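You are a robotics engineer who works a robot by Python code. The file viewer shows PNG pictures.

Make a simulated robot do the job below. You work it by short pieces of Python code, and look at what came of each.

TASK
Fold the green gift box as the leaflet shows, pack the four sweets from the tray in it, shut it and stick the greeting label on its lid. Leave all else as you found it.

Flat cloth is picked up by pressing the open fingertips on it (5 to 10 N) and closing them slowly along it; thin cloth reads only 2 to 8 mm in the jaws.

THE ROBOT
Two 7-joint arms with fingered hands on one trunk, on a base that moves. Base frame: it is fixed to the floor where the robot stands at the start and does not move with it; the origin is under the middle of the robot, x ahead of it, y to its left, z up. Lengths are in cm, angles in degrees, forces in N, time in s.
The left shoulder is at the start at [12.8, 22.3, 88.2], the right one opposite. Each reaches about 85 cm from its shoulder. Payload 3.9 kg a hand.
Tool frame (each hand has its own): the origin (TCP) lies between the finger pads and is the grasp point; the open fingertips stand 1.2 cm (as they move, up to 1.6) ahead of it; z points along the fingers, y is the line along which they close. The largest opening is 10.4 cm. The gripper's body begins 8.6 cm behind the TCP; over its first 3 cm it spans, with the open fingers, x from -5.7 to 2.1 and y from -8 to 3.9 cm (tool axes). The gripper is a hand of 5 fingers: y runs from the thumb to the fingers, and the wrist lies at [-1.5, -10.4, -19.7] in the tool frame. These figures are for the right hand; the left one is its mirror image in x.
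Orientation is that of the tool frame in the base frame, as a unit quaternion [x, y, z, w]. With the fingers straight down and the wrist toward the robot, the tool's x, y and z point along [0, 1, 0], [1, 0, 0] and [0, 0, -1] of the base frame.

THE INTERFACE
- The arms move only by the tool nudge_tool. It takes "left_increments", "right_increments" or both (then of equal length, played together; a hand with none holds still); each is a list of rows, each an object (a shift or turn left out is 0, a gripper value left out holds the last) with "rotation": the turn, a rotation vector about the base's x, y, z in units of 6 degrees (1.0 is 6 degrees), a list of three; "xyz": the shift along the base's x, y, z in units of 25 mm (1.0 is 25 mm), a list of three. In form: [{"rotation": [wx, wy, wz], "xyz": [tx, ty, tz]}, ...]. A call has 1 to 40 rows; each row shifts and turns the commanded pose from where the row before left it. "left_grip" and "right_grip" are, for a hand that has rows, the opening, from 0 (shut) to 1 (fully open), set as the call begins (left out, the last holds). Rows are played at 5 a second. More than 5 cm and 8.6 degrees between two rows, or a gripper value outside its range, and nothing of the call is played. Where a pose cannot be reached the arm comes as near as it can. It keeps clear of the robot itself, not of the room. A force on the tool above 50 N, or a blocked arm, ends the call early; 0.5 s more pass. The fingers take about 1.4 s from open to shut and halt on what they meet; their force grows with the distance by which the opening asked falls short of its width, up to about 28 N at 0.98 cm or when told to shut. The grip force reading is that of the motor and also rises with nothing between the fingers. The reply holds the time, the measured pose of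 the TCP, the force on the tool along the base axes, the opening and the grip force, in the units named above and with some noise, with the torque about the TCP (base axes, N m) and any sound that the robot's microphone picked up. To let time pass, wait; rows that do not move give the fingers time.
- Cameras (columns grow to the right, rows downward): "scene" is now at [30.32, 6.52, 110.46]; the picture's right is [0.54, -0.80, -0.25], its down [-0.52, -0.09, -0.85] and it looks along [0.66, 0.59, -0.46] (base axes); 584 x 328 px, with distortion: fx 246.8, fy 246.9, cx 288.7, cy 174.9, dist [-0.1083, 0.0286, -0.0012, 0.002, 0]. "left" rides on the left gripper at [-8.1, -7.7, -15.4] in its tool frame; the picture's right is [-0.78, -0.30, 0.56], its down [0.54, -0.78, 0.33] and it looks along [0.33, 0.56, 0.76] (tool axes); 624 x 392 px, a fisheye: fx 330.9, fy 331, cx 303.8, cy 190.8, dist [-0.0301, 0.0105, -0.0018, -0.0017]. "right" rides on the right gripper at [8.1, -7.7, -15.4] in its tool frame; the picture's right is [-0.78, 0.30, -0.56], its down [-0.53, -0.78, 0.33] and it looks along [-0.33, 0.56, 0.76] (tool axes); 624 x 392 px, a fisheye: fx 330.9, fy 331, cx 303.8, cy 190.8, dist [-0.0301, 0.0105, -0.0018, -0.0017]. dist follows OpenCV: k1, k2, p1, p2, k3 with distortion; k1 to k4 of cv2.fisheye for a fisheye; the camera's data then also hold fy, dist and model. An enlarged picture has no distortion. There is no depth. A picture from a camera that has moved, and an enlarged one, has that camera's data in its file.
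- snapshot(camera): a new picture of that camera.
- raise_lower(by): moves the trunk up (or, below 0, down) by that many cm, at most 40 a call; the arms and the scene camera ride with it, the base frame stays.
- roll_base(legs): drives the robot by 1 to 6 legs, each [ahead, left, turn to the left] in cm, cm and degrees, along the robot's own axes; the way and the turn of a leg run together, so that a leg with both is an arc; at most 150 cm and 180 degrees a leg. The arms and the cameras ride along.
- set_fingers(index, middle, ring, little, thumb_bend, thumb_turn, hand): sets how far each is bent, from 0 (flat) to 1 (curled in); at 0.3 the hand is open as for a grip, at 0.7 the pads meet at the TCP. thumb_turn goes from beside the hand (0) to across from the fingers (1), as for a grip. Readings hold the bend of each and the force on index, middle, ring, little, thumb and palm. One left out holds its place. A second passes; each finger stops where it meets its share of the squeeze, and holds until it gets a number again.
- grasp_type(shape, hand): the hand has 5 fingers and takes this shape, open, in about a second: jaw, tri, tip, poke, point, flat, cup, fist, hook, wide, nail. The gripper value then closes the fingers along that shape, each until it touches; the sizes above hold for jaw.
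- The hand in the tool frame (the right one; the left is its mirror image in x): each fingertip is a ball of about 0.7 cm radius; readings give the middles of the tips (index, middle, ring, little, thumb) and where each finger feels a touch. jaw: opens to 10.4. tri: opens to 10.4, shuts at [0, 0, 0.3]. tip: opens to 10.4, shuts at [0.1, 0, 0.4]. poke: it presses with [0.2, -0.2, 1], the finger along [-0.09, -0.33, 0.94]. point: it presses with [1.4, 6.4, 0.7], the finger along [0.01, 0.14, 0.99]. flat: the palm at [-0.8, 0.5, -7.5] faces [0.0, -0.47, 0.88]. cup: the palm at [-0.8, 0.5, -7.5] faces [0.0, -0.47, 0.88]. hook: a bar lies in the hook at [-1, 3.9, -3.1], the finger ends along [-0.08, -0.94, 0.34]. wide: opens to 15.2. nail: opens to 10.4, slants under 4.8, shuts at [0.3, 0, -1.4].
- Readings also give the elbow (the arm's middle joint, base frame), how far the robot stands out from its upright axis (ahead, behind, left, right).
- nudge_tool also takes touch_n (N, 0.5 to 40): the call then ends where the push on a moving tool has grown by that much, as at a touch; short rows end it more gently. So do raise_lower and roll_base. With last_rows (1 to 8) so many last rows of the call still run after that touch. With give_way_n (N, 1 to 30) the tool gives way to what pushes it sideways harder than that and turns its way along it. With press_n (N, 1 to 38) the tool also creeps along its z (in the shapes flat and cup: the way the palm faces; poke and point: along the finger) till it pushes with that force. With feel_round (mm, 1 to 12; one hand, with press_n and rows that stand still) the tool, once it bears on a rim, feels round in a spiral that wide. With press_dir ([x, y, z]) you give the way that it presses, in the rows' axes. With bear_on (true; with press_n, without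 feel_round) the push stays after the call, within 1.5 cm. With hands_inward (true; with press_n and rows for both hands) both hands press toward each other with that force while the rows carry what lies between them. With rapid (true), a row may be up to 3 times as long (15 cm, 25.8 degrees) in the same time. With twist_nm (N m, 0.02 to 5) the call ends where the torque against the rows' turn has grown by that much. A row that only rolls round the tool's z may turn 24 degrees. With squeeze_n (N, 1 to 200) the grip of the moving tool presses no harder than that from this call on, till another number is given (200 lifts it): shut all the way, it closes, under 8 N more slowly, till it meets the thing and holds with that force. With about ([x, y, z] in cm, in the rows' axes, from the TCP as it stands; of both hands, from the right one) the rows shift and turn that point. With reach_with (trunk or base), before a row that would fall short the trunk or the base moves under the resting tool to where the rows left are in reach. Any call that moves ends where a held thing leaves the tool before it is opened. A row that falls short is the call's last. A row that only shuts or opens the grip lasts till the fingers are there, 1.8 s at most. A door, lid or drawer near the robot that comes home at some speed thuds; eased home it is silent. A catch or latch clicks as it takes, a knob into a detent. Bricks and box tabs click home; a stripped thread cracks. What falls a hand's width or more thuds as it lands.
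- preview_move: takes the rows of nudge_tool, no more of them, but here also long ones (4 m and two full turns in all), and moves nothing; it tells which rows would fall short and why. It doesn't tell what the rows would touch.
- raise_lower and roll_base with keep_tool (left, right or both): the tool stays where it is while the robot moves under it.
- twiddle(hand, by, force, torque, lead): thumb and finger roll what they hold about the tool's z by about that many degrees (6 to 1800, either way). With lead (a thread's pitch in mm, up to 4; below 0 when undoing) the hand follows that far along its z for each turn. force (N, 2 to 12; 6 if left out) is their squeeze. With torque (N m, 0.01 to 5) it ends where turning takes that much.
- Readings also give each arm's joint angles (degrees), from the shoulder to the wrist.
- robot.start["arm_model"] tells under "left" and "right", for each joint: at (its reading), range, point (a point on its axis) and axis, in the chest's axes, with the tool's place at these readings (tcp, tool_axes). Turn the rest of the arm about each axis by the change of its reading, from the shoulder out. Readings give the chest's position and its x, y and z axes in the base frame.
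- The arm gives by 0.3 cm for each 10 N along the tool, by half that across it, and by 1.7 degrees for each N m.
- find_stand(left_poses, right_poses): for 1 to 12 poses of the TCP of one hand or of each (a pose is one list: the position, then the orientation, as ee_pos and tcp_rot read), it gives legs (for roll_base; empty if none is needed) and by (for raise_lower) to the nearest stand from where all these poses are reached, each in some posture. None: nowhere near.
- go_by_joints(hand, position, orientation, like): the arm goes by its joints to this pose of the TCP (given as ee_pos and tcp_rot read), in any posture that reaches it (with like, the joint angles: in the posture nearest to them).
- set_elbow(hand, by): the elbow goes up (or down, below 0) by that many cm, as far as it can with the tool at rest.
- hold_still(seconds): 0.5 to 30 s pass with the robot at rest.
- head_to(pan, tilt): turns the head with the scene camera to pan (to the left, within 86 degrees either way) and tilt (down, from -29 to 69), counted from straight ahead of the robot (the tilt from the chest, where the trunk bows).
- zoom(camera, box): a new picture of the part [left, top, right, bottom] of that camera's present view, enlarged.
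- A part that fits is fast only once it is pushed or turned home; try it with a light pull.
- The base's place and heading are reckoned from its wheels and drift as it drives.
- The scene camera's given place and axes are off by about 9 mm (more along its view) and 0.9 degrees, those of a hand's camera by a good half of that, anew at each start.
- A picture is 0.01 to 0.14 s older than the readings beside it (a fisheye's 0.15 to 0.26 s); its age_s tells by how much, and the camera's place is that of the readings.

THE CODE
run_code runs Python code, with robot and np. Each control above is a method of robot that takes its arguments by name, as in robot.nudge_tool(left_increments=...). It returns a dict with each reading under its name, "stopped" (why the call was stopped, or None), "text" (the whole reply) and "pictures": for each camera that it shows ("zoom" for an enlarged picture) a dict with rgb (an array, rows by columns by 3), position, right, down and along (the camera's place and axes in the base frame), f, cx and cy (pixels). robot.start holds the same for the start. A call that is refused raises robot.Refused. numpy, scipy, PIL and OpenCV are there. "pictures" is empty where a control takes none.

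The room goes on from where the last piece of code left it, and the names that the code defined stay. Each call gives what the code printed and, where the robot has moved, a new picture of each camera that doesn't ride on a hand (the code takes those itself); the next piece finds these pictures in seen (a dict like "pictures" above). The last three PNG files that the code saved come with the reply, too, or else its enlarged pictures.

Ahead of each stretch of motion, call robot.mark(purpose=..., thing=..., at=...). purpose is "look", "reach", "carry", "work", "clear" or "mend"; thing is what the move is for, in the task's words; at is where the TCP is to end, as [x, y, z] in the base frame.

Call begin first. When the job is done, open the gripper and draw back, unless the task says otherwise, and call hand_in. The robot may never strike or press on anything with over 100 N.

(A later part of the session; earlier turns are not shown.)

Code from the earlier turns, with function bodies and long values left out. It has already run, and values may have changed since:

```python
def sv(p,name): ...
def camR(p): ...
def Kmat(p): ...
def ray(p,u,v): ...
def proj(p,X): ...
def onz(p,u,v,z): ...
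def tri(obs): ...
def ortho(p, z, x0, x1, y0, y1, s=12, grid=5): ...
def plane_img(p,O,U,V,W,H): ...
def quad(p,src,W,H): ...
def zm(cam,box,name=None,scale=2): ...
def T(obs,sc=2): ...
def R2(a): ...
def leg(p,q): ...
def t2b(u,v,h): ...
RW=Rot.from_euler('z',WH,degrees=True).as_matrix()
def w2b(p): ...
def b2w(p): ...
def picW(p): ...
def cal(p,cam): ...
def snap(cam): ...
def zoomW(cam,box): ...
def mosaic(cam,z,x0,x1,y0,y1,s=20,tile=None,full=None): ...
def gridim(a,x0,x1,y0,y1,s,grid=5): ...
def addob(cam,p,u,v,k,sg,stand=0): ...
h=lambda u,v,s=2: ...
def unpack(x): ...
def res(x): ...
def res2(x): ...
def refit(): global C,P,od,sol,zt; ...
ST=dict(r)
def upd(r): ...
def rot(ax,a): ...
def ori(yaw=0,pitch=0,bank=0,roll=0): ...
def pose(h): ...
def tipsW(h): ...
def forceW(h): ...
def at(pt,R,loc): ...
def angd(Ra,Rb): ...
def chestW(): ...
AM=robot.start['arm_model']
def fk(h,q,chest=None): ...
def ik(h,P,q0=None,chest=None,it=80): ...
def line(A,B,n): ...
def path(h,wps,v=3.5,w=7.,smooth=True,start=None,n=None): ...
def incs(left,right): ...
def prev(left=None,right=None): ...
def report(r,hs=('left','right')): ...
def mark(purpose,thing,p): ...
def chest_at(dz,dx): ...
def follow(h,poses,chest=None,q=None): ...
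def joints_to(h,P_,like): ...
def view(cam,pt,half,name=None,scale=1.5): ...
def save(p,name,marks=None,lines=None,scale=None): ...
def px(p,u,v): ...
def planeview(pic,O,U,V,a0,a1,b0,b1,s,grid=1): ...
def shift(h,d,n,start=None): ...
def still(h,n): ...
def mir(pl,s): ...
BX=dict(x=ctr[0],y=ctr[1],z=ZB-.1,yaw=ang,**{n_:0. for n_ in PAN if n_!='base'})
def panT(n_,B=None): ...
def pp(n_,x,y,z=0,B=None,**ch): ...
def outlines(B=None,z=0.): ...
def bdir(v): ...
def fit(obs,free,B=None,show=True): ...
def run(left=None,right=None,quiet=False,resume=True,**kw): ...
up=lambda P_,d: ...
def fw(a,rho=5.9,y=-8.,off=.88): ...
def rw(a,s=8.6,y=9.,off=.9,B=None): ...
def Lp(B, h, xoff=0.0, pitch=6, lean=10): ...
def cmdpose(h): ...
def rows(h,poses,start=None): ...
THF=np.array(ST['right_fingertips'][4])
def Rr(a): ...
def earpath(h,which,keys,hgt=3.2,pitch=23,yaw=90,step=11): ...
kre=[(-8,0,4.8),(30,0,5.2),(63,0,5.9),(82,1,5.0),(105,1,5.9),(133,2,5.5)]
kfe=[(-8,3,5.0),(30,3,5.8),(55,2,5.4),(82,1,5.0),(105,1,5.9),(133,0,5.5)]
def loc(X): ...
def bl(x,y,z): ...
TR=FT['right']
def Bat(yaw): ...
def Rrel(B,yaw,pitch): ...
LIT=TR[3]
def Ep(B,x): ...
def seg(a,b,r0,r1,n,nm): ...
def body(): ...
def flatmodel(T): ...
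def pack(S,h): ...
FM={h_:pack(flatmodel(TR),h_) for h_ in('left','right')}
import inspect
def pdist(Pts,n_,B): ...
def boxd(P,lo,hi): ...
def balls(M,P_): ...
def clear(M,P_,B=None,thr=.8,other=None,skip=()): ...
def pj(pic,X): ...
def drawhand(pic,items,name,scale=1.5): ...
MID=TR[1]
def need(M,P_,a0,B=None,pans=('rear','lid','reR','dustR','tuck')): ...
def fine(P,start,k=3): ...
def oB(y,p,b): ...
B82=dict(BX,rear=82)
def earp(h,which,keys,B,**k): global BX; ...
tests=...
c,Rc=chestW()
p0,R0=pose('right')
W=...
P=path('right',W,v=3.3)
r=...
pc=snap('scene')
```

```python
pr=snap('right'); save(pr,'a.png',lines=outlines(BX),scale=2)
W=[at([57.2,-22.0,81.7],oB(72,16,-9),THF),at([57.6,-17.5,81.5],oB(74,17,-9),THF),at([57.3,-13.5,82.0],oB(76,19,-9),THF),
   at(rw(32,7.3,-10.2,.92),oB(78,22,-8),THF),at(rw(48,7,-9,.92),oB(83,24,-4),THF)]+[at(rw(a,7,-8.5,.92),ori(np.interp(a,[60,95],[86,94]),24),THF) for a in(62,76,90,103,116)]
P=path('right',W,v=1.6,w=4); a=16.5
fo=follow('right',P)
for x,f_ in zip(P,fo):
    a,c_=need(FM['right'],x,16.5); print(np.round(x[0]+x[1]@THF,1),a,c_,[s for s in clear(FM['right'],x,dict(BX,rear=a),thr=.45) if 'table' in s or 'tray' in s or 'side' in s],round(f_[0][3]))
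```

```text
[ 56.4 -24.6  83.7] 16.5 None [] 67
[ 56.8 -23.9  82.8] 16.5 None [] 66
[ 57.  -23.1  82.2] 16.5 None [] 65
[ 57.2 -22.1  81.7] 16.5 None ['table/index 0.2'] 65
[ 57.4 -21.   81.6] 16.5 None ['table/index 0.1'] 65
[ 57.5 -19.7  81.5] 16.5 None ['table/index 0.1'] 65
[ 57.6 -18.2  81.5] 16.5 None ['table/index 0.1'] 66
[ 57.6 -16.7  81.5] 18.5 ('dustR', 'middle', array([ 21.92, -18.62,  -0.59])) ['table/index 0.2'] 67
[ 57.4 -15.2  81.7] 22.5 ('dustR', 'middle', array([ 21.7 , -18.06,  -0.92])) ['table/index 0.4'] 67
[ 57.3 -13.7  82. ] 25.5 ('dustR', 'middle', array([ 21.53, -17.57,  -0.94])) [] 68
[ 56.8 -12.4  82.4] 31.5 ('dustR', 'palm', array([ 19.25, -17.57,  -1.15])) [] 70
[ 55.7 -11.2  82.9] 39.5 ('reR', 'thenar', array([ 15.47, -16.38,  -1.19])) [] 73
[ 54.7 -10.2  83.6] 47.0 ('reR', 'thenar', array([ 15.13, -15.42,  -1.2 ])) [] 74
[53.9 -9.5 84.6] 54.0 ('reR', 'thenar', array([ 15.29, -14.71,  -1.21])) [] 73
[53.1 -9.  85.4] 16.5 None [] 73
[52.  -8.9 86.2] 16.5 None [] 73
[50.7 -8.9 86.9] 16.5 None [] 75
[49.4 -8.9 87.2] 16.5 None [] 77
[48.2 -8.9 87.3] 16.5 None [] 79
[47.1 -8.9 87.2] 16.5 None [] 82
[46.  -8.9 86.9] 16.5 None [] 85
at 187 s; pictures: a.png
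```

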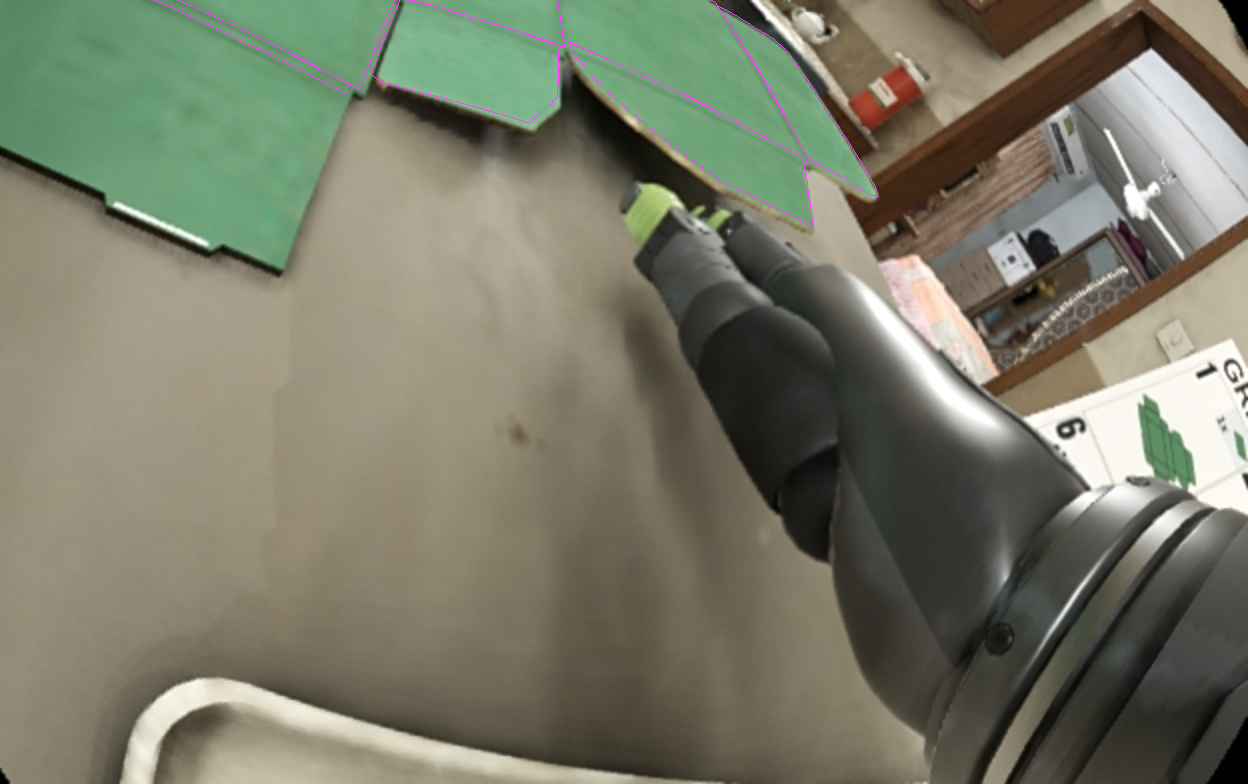

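```python
W=[at([57.0,-22.5,82.0],oB(77,17,-6),THF),at([57.4,-18,81.8],oB(81,19,-6),THF),at([57.3,-13.5,82.1],oB(84,22,-6),THF),
   at(rw(26,8.8,-9.8,.92),oB(86,24,-6),THF),at(rw(42,8,-8.5,.92),oB(88,25,-4),THF)]+[at(rw(a,7,-8.3,.92),ori(np.interp(a,[60,95],[90,94]),np.interp(a,[60,116],[25,23])),THF) for a in(60,76,90,103,116)]
P=path('right',W,v=1.7,w=4); a=16.5
fo=follow('right',P)
for x,f_ in zip(P,fo):
    a,c_=need(FM['right'],x,a); print(np.round(x[0]+x[1]@THF,1),a,c_,[s for s in clear(FM['right'],x,dict(BX,rear=a),thr=.6) if 'table' in s or 'tray' in s or 'side' in s],round(f_[0][3]))
print(clear(FM['left'],pose('left'),dict(BX,rear=125),thr=1.5))
```

```text
[ 56.4 -24.7  83.7] 16.5 None [] 66
[ 56.6 -24.1  83. ] 16.5 None [] 63
[ 56.9 -23.3  82.3] 16.5 None [] 60
[ 57.  -22.5  82. ] 16.5 None ['table/index 0.4'] 57
[ 57.2 -21.5  81.9] 16.5 None ['table/index 0.4'] 56
[ 57.3 -20.2  81.8] 16.5 None ['table/index 0.3'] 56
[ 57.4 -18.8  81.8] 16.5 None ['table/index 0.4'] 55
[ 57.4 -17.4  81.8] 18.0 ('dustR', 'middle', array([ 22.15, -17.77,  -0.91])) ['table/index 0.5'] 55
[ 57.4 -15.9  81.9] 21.0 ('dustR', 'middle', array([ 22.03, -18.36,  -0.79])) [] 55
[ 57.3 -14.4  82. ] 23.5 ('dustR', 'index', array([ 19.93, -17.06,  -0.86])) [] 55
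[ 57.3 -12.8  82.2] 27.5 ('dustR', 'palm', array([ 20.19, -17.85,  -1.32])) [] 55
[ 57.  -11.2  82.7] 31.0 ('dustR', 'palm', array([ 20.25, -17.92,  -1.31])) [] 56
[ 56.6 -10.   83.3] 35.5 ('dustR', 'palm', array([ 20.21, -16.67,  -1.66])) [] 58
[55.6 -9.1 84.4] 42.0 ('dustR', 'palm', array([ 20.1 , -17.42,  -1.64])) [] 61
[54.4 -8.8 85.1] 49.0 ('dustR', 'thenar', array([ 16.5 , -14.01,  -1.09])) [] 64
[53.1 -8.7 85.6] 58.0 ('rear', 'thumb', array([ 15.08, -10.77,  -0.97])) [] 67
[51.9 -8.7 86.2] 68.5 ('rear', 'thumb', array([ 14.93, -10.75,  -0.94])) [] 70
[50.7 -8.7 86.9] 79.0 ('rear', 'thumb', array([ 15.08, -10.76,  -0.94])) [] 73
[49.4 -8.7 87.2] 89.0 ('rear', 'thumb', array([ 15.14, -10.75,  -0.95])) [] 76
[48.2 -8.7 87.3] 98.5 ('rear', 'thumbtip', array([14.9 , -8.47, -0.85])) [] 79
[47.1 -8.7 87.2] 107.5 ('rear', 'thumbtip', array([14.96, -8.47, -0.83])) [] 82
[46.  -8.7 86.9] 116.5 ('rear', 'thumbtip', array([14.96, -8.48, -0.83])) [] 85
['base/ringf -0.3+', 'rear/little 1.2+', 'reL/palm 1.0+', 'sideL/thenar -0.1+', 'spineL/thenar 0.5+', 'inL/ring 0.1+', 'table/ringf -0.1']
at 187 s; pictures: none, as the robot has not moved
```

```python
W[-1]=at(rw(115,7,-8.3,.92),ori(94,23),THF)
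P=path('right',W,v=1.3,w=3.5); print(len(P))
mark('work','rear wall of the gift box',W[-1][0])
r=run(right=P+[P[-1]]*3)
print(r.get('right_mean force'),ST['left_finger forces'],forceW('left'))
pc=snap('scene'); save(pc,'a.png',lines=outlines(dict(BX,rear=115)),scale=2)
pr=snap('right'); save(pr,'b.png',lines=outlines(dict(BX,rear=115)),scale=1.5)
```

```text
28
t 193.5 stopped: None
  >> left_mean force: [0.37, 2.57, 24.25]
  >> left_still pressing with: 24
  >> left_touch: [[-1.14, 9.33, -2.04], [1.07, 10.26, -1.49], [3.29, 9.51, -1.89], [5.48, 7.31, -3.13], [-2.34, 0.1, -6.79]]
  >> right_mean force: [-0.27, 2.39, 0.32]
  >> right_touch: [-, -, -, -, [4.83, 5.98, -4.11]]
  >> right joints allow a turn about the tool's z of: [40.0, -120.0]
  >> stops so far: 1, the hardest at 54 N
  right p [ 50.48 -11.89  80.92] z [-0.03  0.39 -0.92] y [-0.06  0.92  0.39] F [ 2.09 -0.67  1.1 ] w 0.02 ff [0.0, 0.0, 0.1, 0.0, 2.0, 0.1]
[-0.27, 2.39, 0.32] [1.7, 4.1, 3.7, 4.8, 9.3, 0.1] [ 2.95 -0.95 23.7 ]
at 194 s; pictures: scene, a.png, b.png
```

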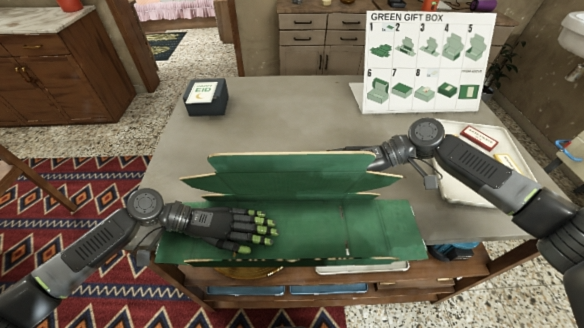

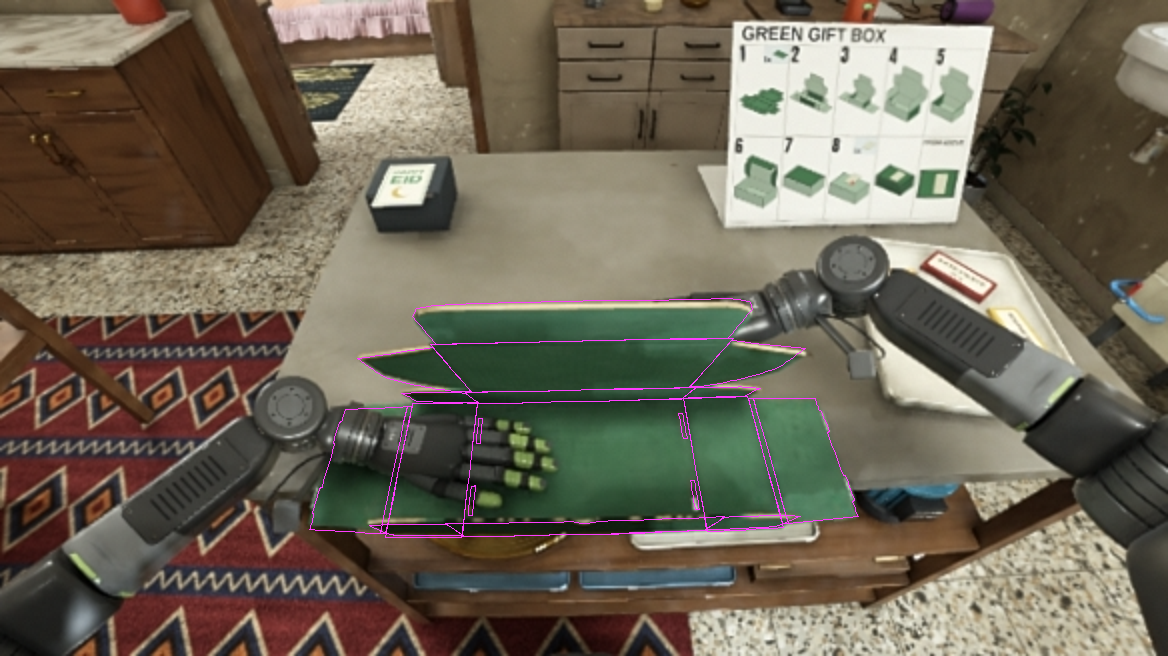

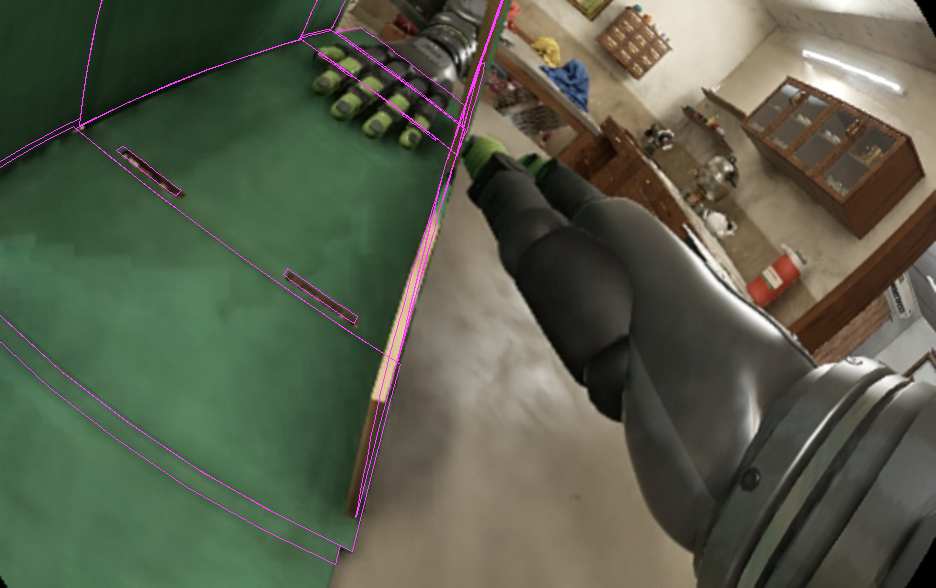

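```python
W=[at(rw(a,7,-8.5,.92),ori(92,23),THF) for a in(100,85,68)]
mark('clear','rear wall of the gift box',W[-1][0])
r=run(right=path('right',W,v=1.3,w=3))
pc=view('scene',np.array([50,-3,95]),30); save(pc,'a.png',lines=outlines(dict(BX,rear=80)),scale=2)
pr=snap('right'); save(pr,'b.png',lines=outlines(dict(BX,rear=80)),scale=2)
```

```text
t 196.1 stopped: None
  >> left_still pressing with: 24
  >> left_touch: [[-1.19, 9.35, -1.96], [1.01, 10.44, -1.5], [3.4, 9.49, -2.0], -, [-2.3, 0.03, -6.85]]
  >> right_touch: [-, -, -, -, [4.74, 6.43, -4.84]]
  >> right joints allow a turn about the tool's z of: [50.0, -100.0]
  >> stops so far: 1, the hardest at 54 N
  right p [ 55.61 -12.07  79.34] z [-0.01  0.39 -0.92] y [-0.03  0.92  0.39] F [0.78 0.8  0.  ] w 0.02 ff [0.1, 0.0, 0.1, 0.0, 0.8, 0.0]
at 196 s; pictures: scene, a.png, b.png
```

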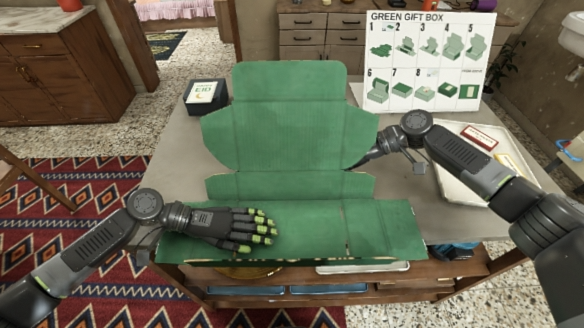

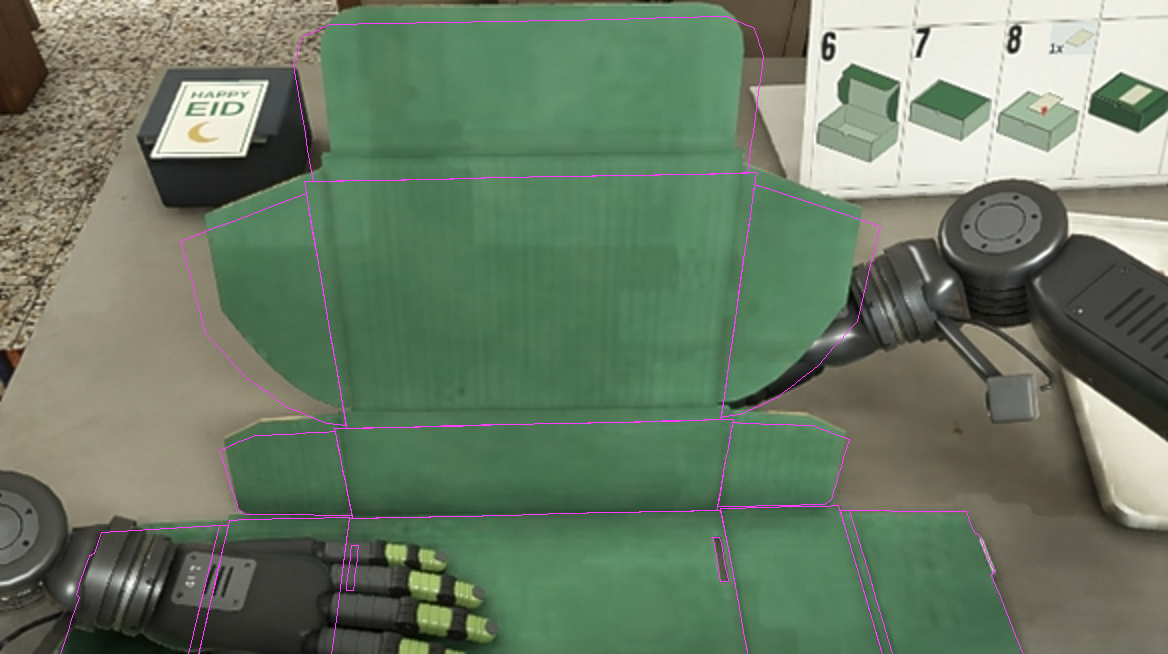

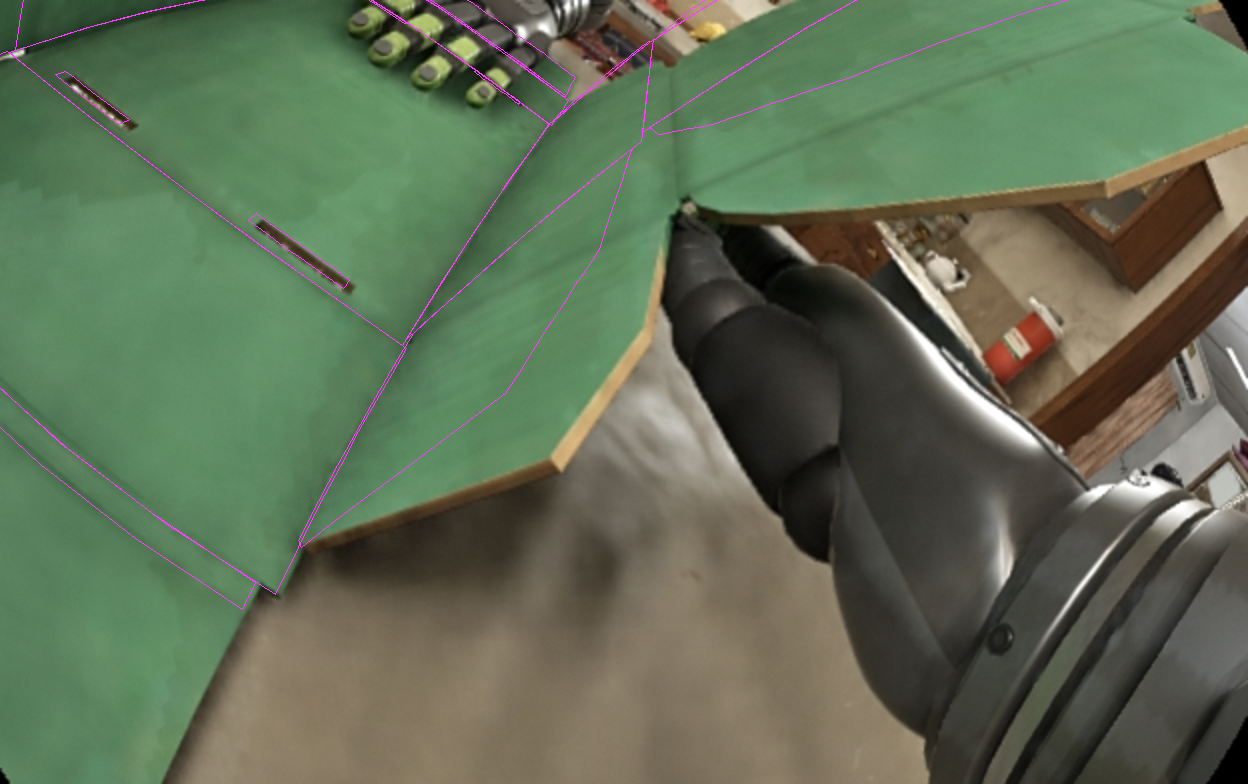

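```python
r=upd(robot.hold_still(seconds=1.0)); report(r,['right']); print(RW.T@np.array(r['right_force']),r['right_moment'])
pc=view('scene',np.array([50,-3,95]),30); save(pc,'a.png',lines=outlines(dict(BX,rear=68)),scale=2)
```

```text
t 197.1 stopped: None
  >> left_mean force: [0.33, 1.35, 23.94]
  >> left_still pressing with: 24
  >> left_touch: [[-1.12, 9.4, -1.98], [1.12, 10.34, -1.47], [3.33, 9.56, -1.98], [5.49, 7.42, -3.15], [-2.27, 0.1, -6.88]]
  >> right_mean force: [-0.55, 0.56, 0.18]
  >> right_touch: [-, -, -, -, [4.76, 6.33, -4.77]]
  >> stops so far: 1, the hardest at 54 N
  right p [ 55.57 -12.08  79.35] z [-0.01  0.38 -0.92] y [-0.03  0.92  0.38] F [0.75 0.39 0.6 ] w 0.02 ff [0.0, 0.1, 0.0, 0.1, 1.0, 0.0]
[0.75 0.39 0.6 ] [-0.05, -0.03, -0.06]
at 197 s; pictures: scene, a.png
```

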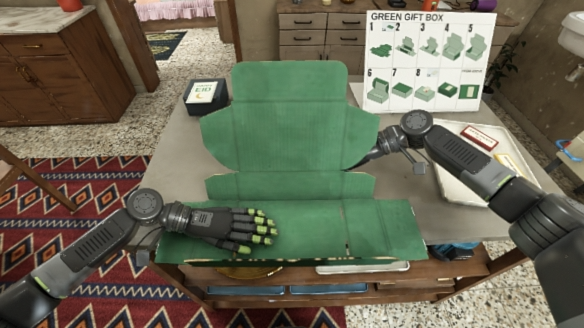

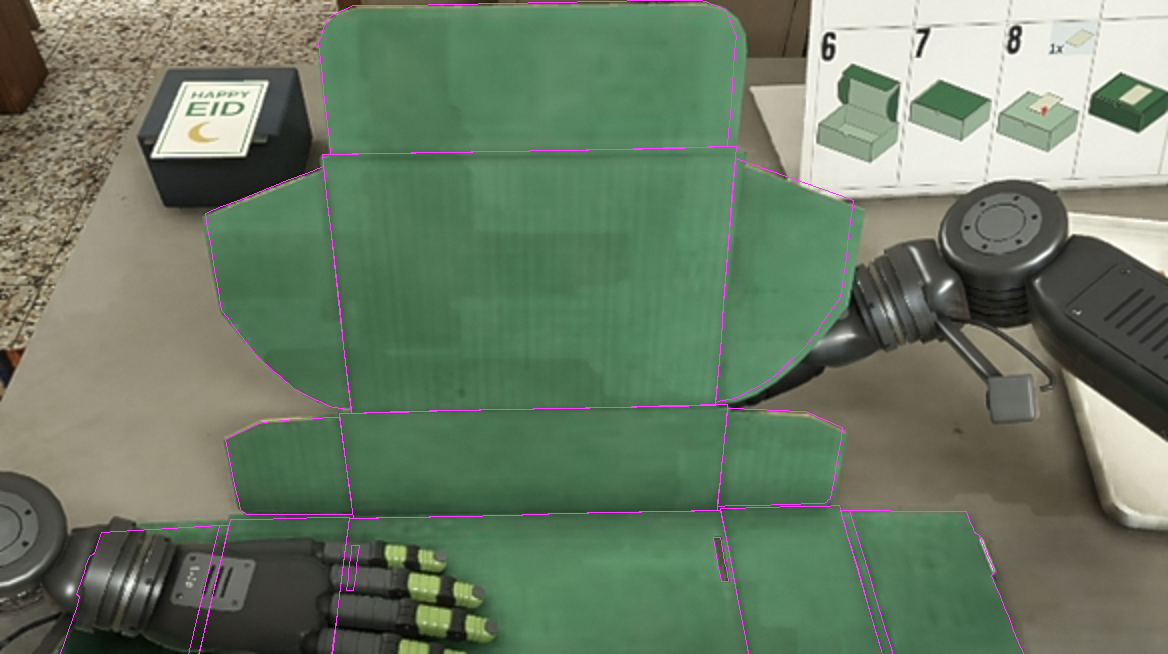

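```python
W=[at(rw(a,7,-8.5,.92),ori(93,23),THF) for a in(85,100,115,129)]
mark('work','rear wall of the gift box',W[-1][0])
P=path('right',W,v=1.4,w=3); P+= [P[-1]]*5
W2=[at(rw(a,7,-8.5,.92),ori(92,23),THF) for a in(115,100,85,72)]
P+=path('right',W2,v=1.2,w=3,start=P[-1])
r=run(right=P+[P[-1]]*2)
pc=view('scene',np.array([50,-3,95]),32); save(pc,'a.png',lines=outlines(dict(BX,rear=81)),scale=2)
```

```text
t 202.2 stopped: None
  >> left_mean force: [0.3, 1.45, 23.75]
  >> left_still pressing with: 24
  >> left_touch: [[-1.11, 9.48, -2.05], [1.13, 10.41, -1.54], [3.26, 9.59, -2.09], [5.46, 7.21, -3.23], [-2.3, 0.09, -6.8]]
  >> right_mean force: [0.26, -0.13, 0.09]
  >> right joints allow a turn about the tool's z of: [50.0, -100.0]
  >> stops so far: 1, the hardest at 54 N
  right p [ 55.54 -12.34  80.3 ] z [-0.01  0.39 -0.92] y [-0.04  0.92  0.39] F [-0.22  0.28  0.2 ] w 0.02 ff [0.0, 0.0, 0.0, 0.0, 0.0, 0.0]
at 202 s; pictures: scene, a.png
```

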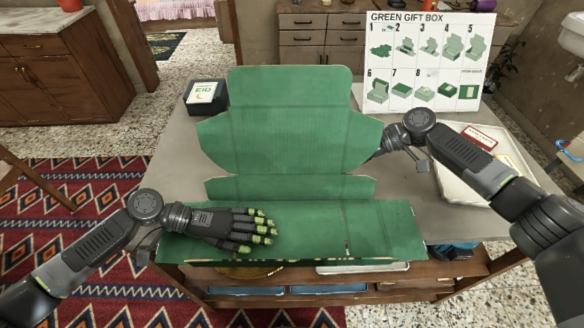

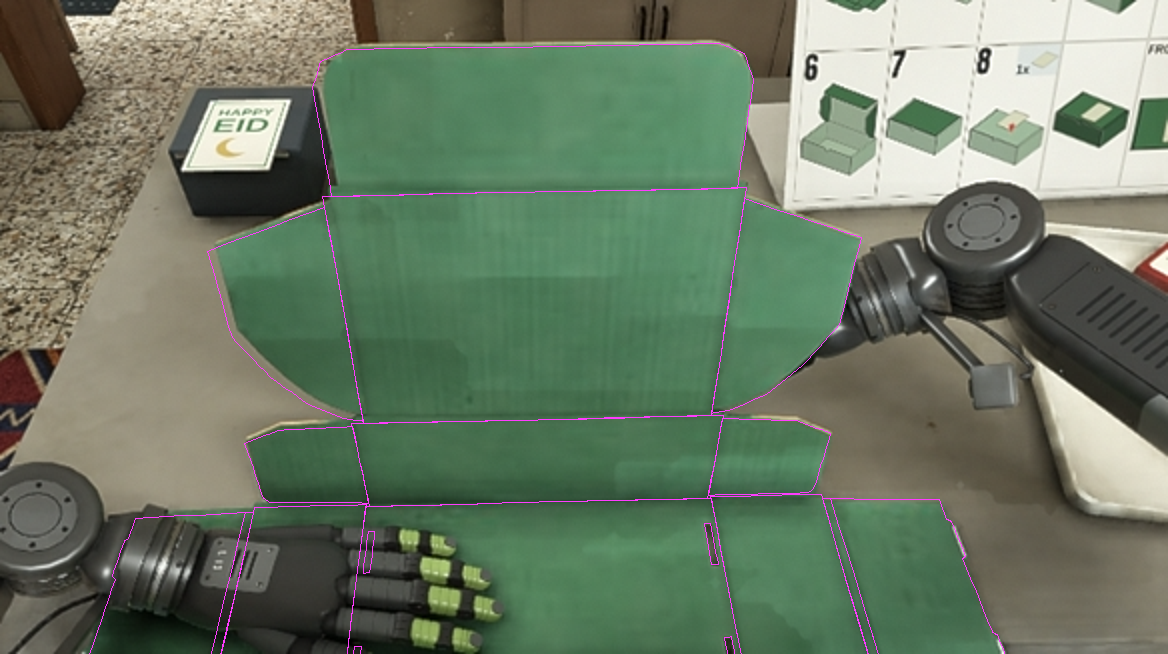

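```python
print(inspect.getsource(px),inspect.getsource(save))
BX['rear']=79; BX['lid']=-1
pr=snap('right'); save(pr,'b.png',lines=outlines(BX),scale=2)
pz=view('scene',np.array([42,-16,82]),17); save(pz,'a.png',lines=outlines(BX),scale=2)
pl=snap('left'); save(pl,'c.png',lines=outlines(BX),scale=2)
```

```text
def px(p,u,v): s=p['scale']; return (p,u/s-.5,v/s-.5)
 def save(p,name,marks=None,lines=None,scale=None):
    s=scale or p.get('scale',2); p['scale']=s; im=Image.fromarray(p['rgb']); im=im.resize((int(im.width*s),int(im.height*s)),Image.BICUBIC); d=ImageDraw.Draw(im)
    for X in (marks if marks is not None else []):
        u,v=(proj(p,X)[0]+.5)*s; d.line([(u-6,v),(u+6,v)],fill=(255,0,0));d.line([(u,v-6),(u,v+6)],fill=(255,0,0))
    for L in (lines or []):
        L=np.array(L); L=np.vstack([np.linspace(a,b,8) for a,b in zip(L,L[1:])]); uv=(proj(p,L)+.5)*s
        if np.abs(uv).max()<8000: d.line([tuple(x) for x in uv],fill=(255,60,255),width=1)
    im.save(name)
at 202 s; pictures: b.png, a.png, c.png
```

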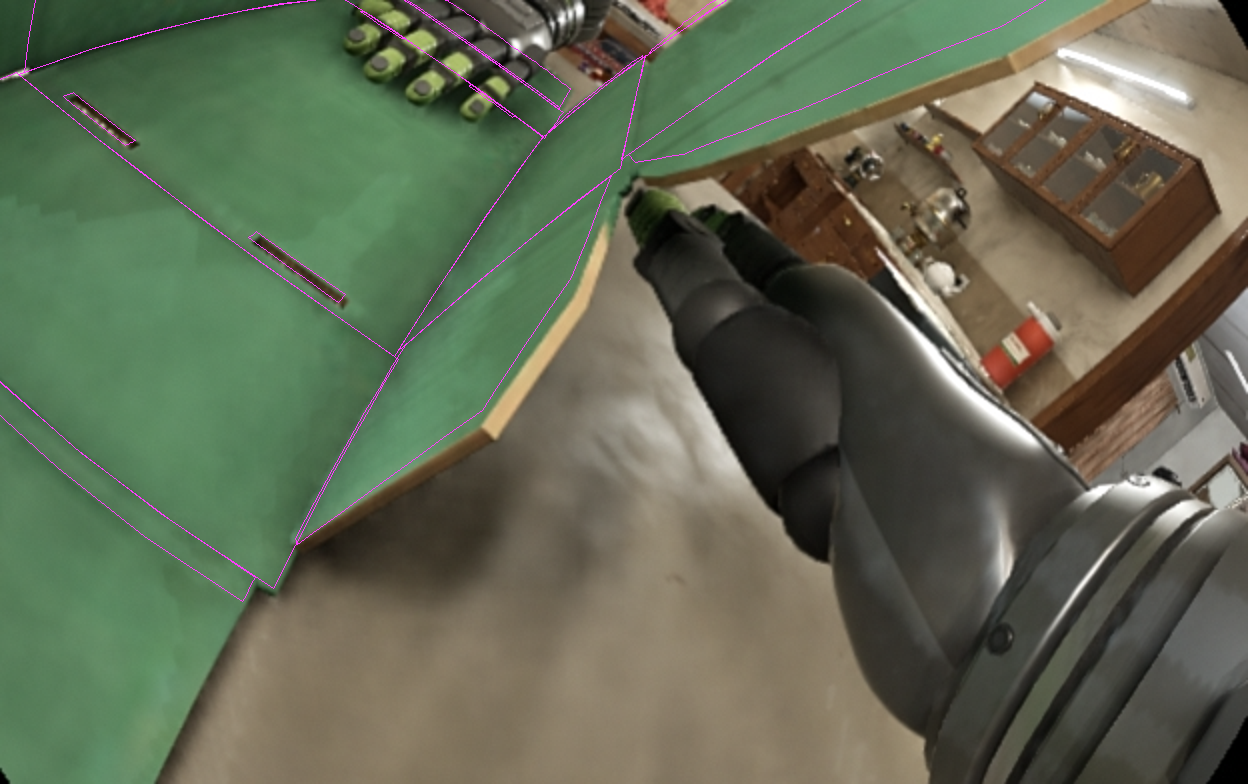

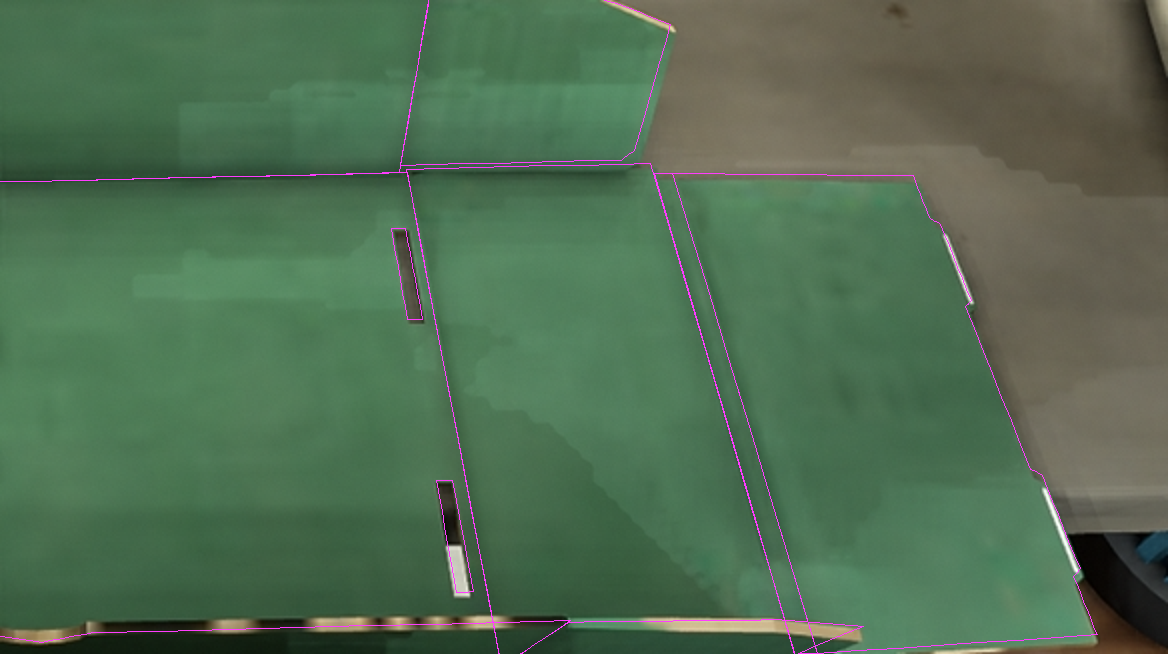

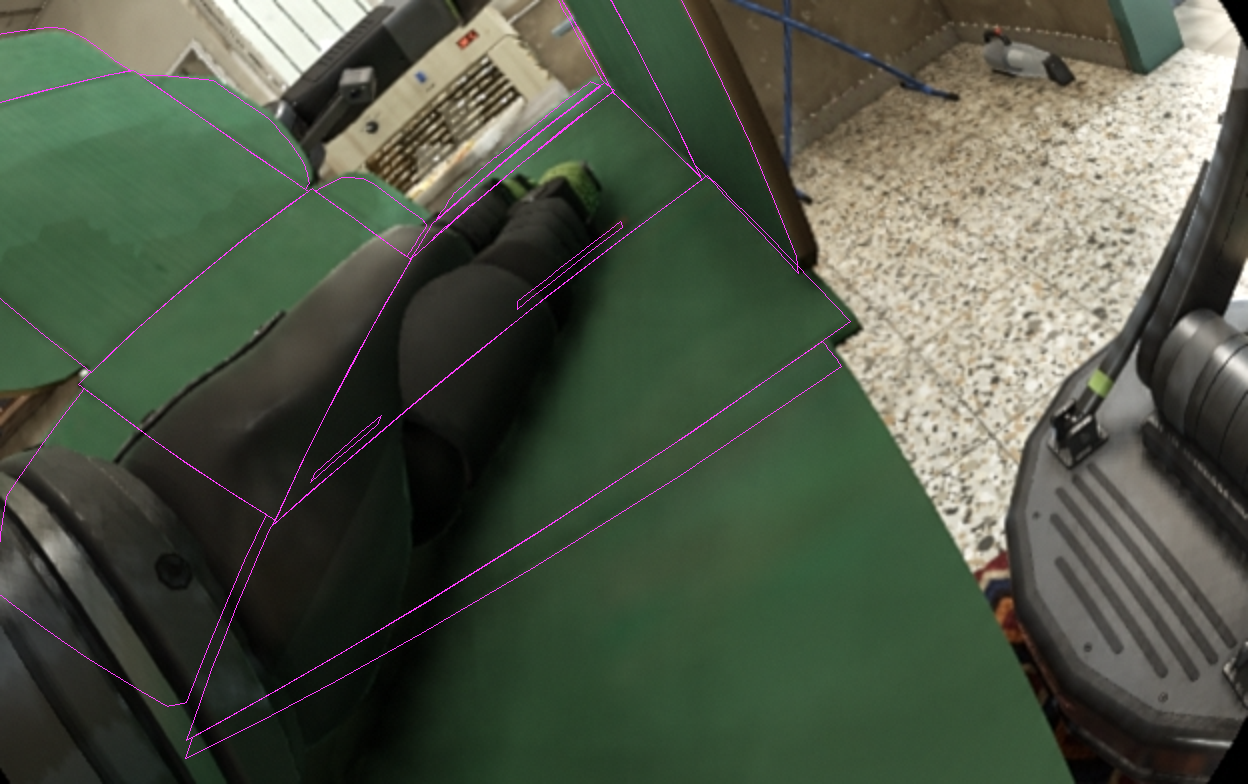

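```python
fit([(px(pr,488,436),'reR',13.85,-19.25),(px(pr,580,303),'reR',15.05,-16.75),(px(pz,674,29),'reR',13.85,-19.25),
     (px(pr,277,593),'sideR',8,-19.95,.1),(px(pr,300,271),'base',4.15,-11.52,.1),(px(pr,102,121),'base',-4.15,-11.52,.1),(px(pz,408,276),'base',4.15,-11.52,.1),(px(pz,454,540),'base',-4.15,-11.52,.1),
     (px(pl,861,325),'sideL',-8,19.95,.1),(px(pz,860,635),'feR',-13.85,-19.25),(px(pz,1097,641),'inR',-7.3,-28.1,.1)],['x','y','yaw','rear','front','reR'])
E=earpath('right','re',kre,hgt=1.8,step=8)
a0=E[0]
W=[(pose('right')[0]+[.6,-5,-.6],pose('right')[1]),(a0[0]+[.9,-.5,.8],a0[1]),a0]
A=path('right',W,v=2.2)
for x in A: print(np.round(x[0],1),clear(FM['right'],x,thr=.6))
ph=np.linspace(kre[0][0],kre[-1][0],len(E))
for x,f_,q in zip(E,ph,follow('right',E)): print(round(f_),np.round(x[0],1),clear(FM['right'],x,dict(BX,reR=max(f_,0)),thr=.6,other=(FM['left'],pose('left'))),round(q[0][3]))
```

```text
{'x': 40.3, 'y': -0.48, 'yaw': 0.43, 'rear': 74.46, 'front': 77.72, 'reR': 2.0} res [0.21 0.15 0.26 0.17 0.19 0.19 0.07 0.11 0.26 0.09 0.12]
[ 55.9 -13.8  80.2] ['rear/thumbtip 0.5-', 'reR/thumb 0.5-']
[ 56.1 -15.3  80. ] []
[ 56.1 -17.1  79.7] []
[ 55.9 -19.2  79.3] []
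[ 55.3 -21.6  78.7] ['reR/thumbtip 0.6-']
[ 54.4 -23.7  77.9] ['reR/thumbtip 0.2-']
[ 53.4 -25.   77.1] []
[ 52.5 -25.4  76.4] []
[ 51.6 -24.9  75.5] ['tray/ring 0.2']
-8 [ 51.6 -24.9  75.5] ['reR/index 0.5-', 'tray/ring 0.2'] 69
0 [ 51.  -25.1  75.7] ['reR/index -0.1-', 'tray/ring 0.4'] 71
8 [ 50.3 -25.2  75.9] ['reR/index 0.0-', 'tray/ring 0.6'] 73
16 [ 49.7 -25.2  76.1] ['reR/index 0.0-'] 75
23 [ 49.  -25.2  76.3] ['reR/index 0.0-'] 77
31 [ 48.2 -25.2  76.5] ['reR/index 0.0-'] 79
39 [ 47.5 -25.   76.7] ['reR/index 0.0-'] 81
47 [ 46.9 -24.6  76.9] ['reR/index 0.0-'] 84
55 [ 46.2 -24.2  77.1] ['reR/index 0.0-'] 86
62 [ 45.5 -23.8  77.3] ['reR/index 0.0-'] 88
70 [ 44.5 -23.6  77.3] ['reR/middle 0.0-'] 91
78 [ 43.5 -23.2  77.3] ['reR/middle 0.0-'] 93
86 [ 42.9 -22.6  77.4] ['reR/middle 0.0-'] 96
94 [ 42.5 -21.9  77.5] ['reR/middle 0.0-'] 97
102 [ 42.2 -21.1  77.6] ['reR/middle 0.0-'] 99
110 [ 41.9 -20.2  77.6] ['reR/middle 0.0-'] 100
117 [ 41.6 -19.2  77.5] ['reR/ringf 0.0-'] 101
125 [ 41.3 -18.3  77.4] ['reR/ringf 0.0-'] 103
133 [ 41.1 -17.3  77.2] ['reR/ringf 0.0-'] 104
at 202 s; pictures: none, as the robot has not moved
```

```python
BX.update(rear=76.5,reR=0.,lid=0.,front=78.)
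E=earpath('right','re',kre,hgt=2.2,step=8)
a0=E[0]; p0,R0=pose('right')
W=[(p0+[.8,-5,-.6],R0),(a0[0]+[3.6,1.2,1.9],a0[1]),(a0[0]+[1.4,-.4,.5],a0[1]),a0]
A=path('right',W,v=2.4)
for x in A:
    c_=clear(FM['right'],x,thr=.5)
    if c_: print(np.round(x[0],1),c_)
mark('work','rear right ear of the gift box',E[-1][0])
r=run(right=A+E[1:10])
pc=view('scene',np.array([46,-10,86]),24); save(pc,'a.png',lines=outlines(dict(BX,reR=62)),scale=2)
pr=snap('right'); save(pr,'b.png',lines=outlines(dict(BX,reR=62)),scale=1.5)
```

```text
t 206.5 stopped: None
  >> left_still pressing with: 24
  >> left_touch: [[-1.15, 9.29, -1.99], [1.1, 10.4, -1.46], [3.33, 9.61, -2.04], [5.4, 7.34, -3.2], [-2.31, 0.08, -6.79]]
  >> right_touch: [[1.83, 10.6, -2.57], -, -, -, -]
  >> right joints allow a turn about the tool's z of: [50.0, -120.0]
  >> stops so far: 1, the hardest at 54 N
  right p [ 45.52 -23.76  77.48] z [ 0.    0.39 -0.92] y [-0.    0.92  0.39] F [ 0.72  0.29 -0.5 ] w 0.02 ff [0.8, 0.0, 0.0, 0.0, 0.0, 0.0]
at 206 s; pictures: scene, a.png, b.png
```

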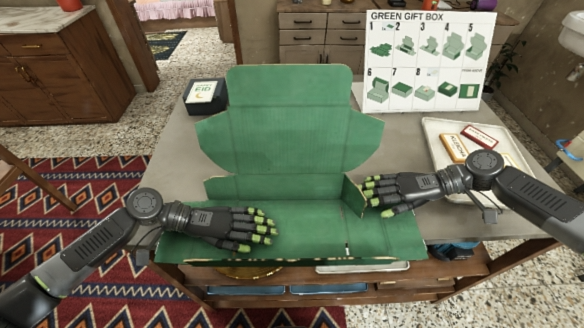

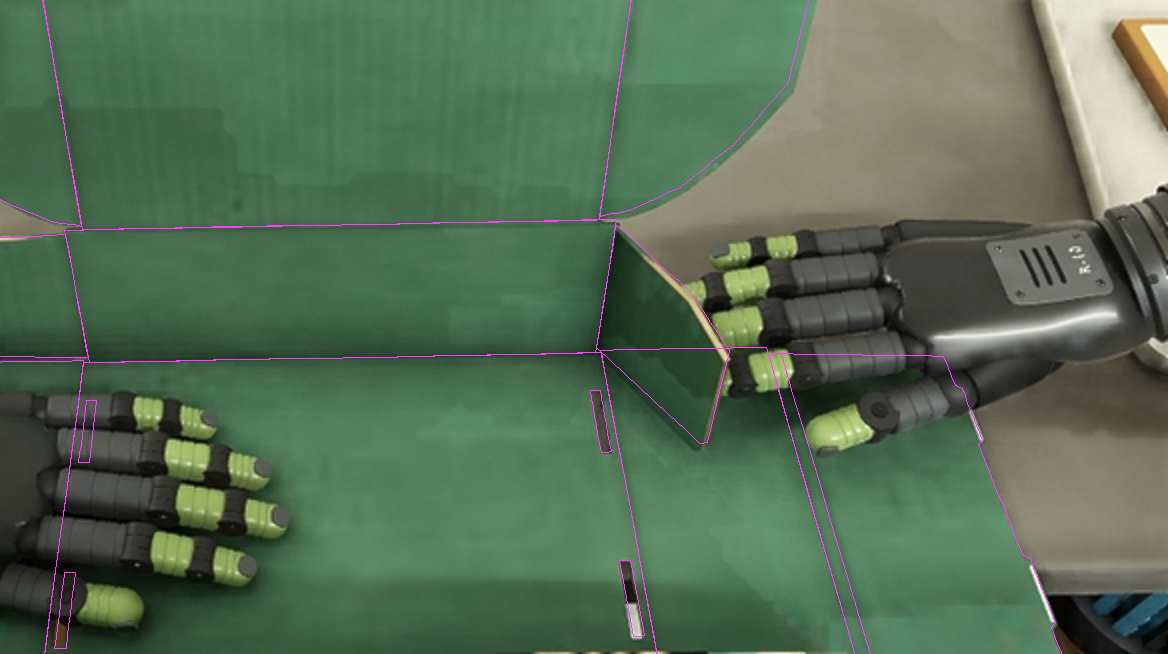

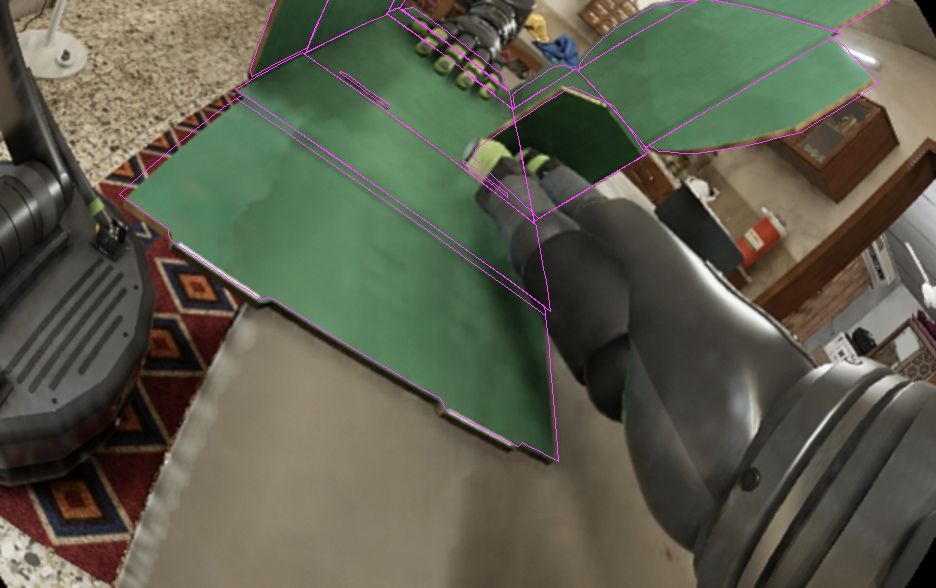

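```python
kre2=kre[:-1]+[(136,2,5.5)]
E2=earpath('right','re',kre2,hgt=2.2,step=8)
ph=np.linspace(-8,136,len(E2)); fwd=[x for x,f_ in zip(E2,ph) if f_>66]
e=E2[-1]
back=path('right',[(e[0]+[.4,-3,0],e[1]),(e[0]+[.3,-7.5,.2],e[1])],v=1.6,start=e)
mark('work','rear right ear of the gift box',e[0])
r=run(right=fwd+[e]*5+back)
pc=view('scene',np.array([44,-10,84]),20); save(pc,'a.png',lines=outlines(dict(BX,reR=88)),scale=2)
pr=snap('right'); save(pr,'b.png',lines=outlines(dict(BX,reR=88)),scale=1.5)
```

```text
t 211.4 stopped: None
  >> left_still pressing with: 24
  >> left_touch: [[-1.24, 9.49, -2.02], [1.12, 10.44, -1.56], [3.21, 9.58, -2.01], [5.55, 7.38, -3.33], [-2.23, 0.21, -6.75]]
  >> right joints allow a turn about the tool's z of: [50.0, -120.0]
  >> stops so far: 1, the hardest at 54 N
  right p [ 41.4  -24.64  77.47] z [-0.01  0.39 -0.92] y [-0.01  0.92  0.39] F [-0.04  0.85 -0.1 ] w 0.02 ff [0.1, 0.0, 0.1, 0.0, 0.0, 0.0]
at 211 s; pictures: scene, a.png, b.png
```

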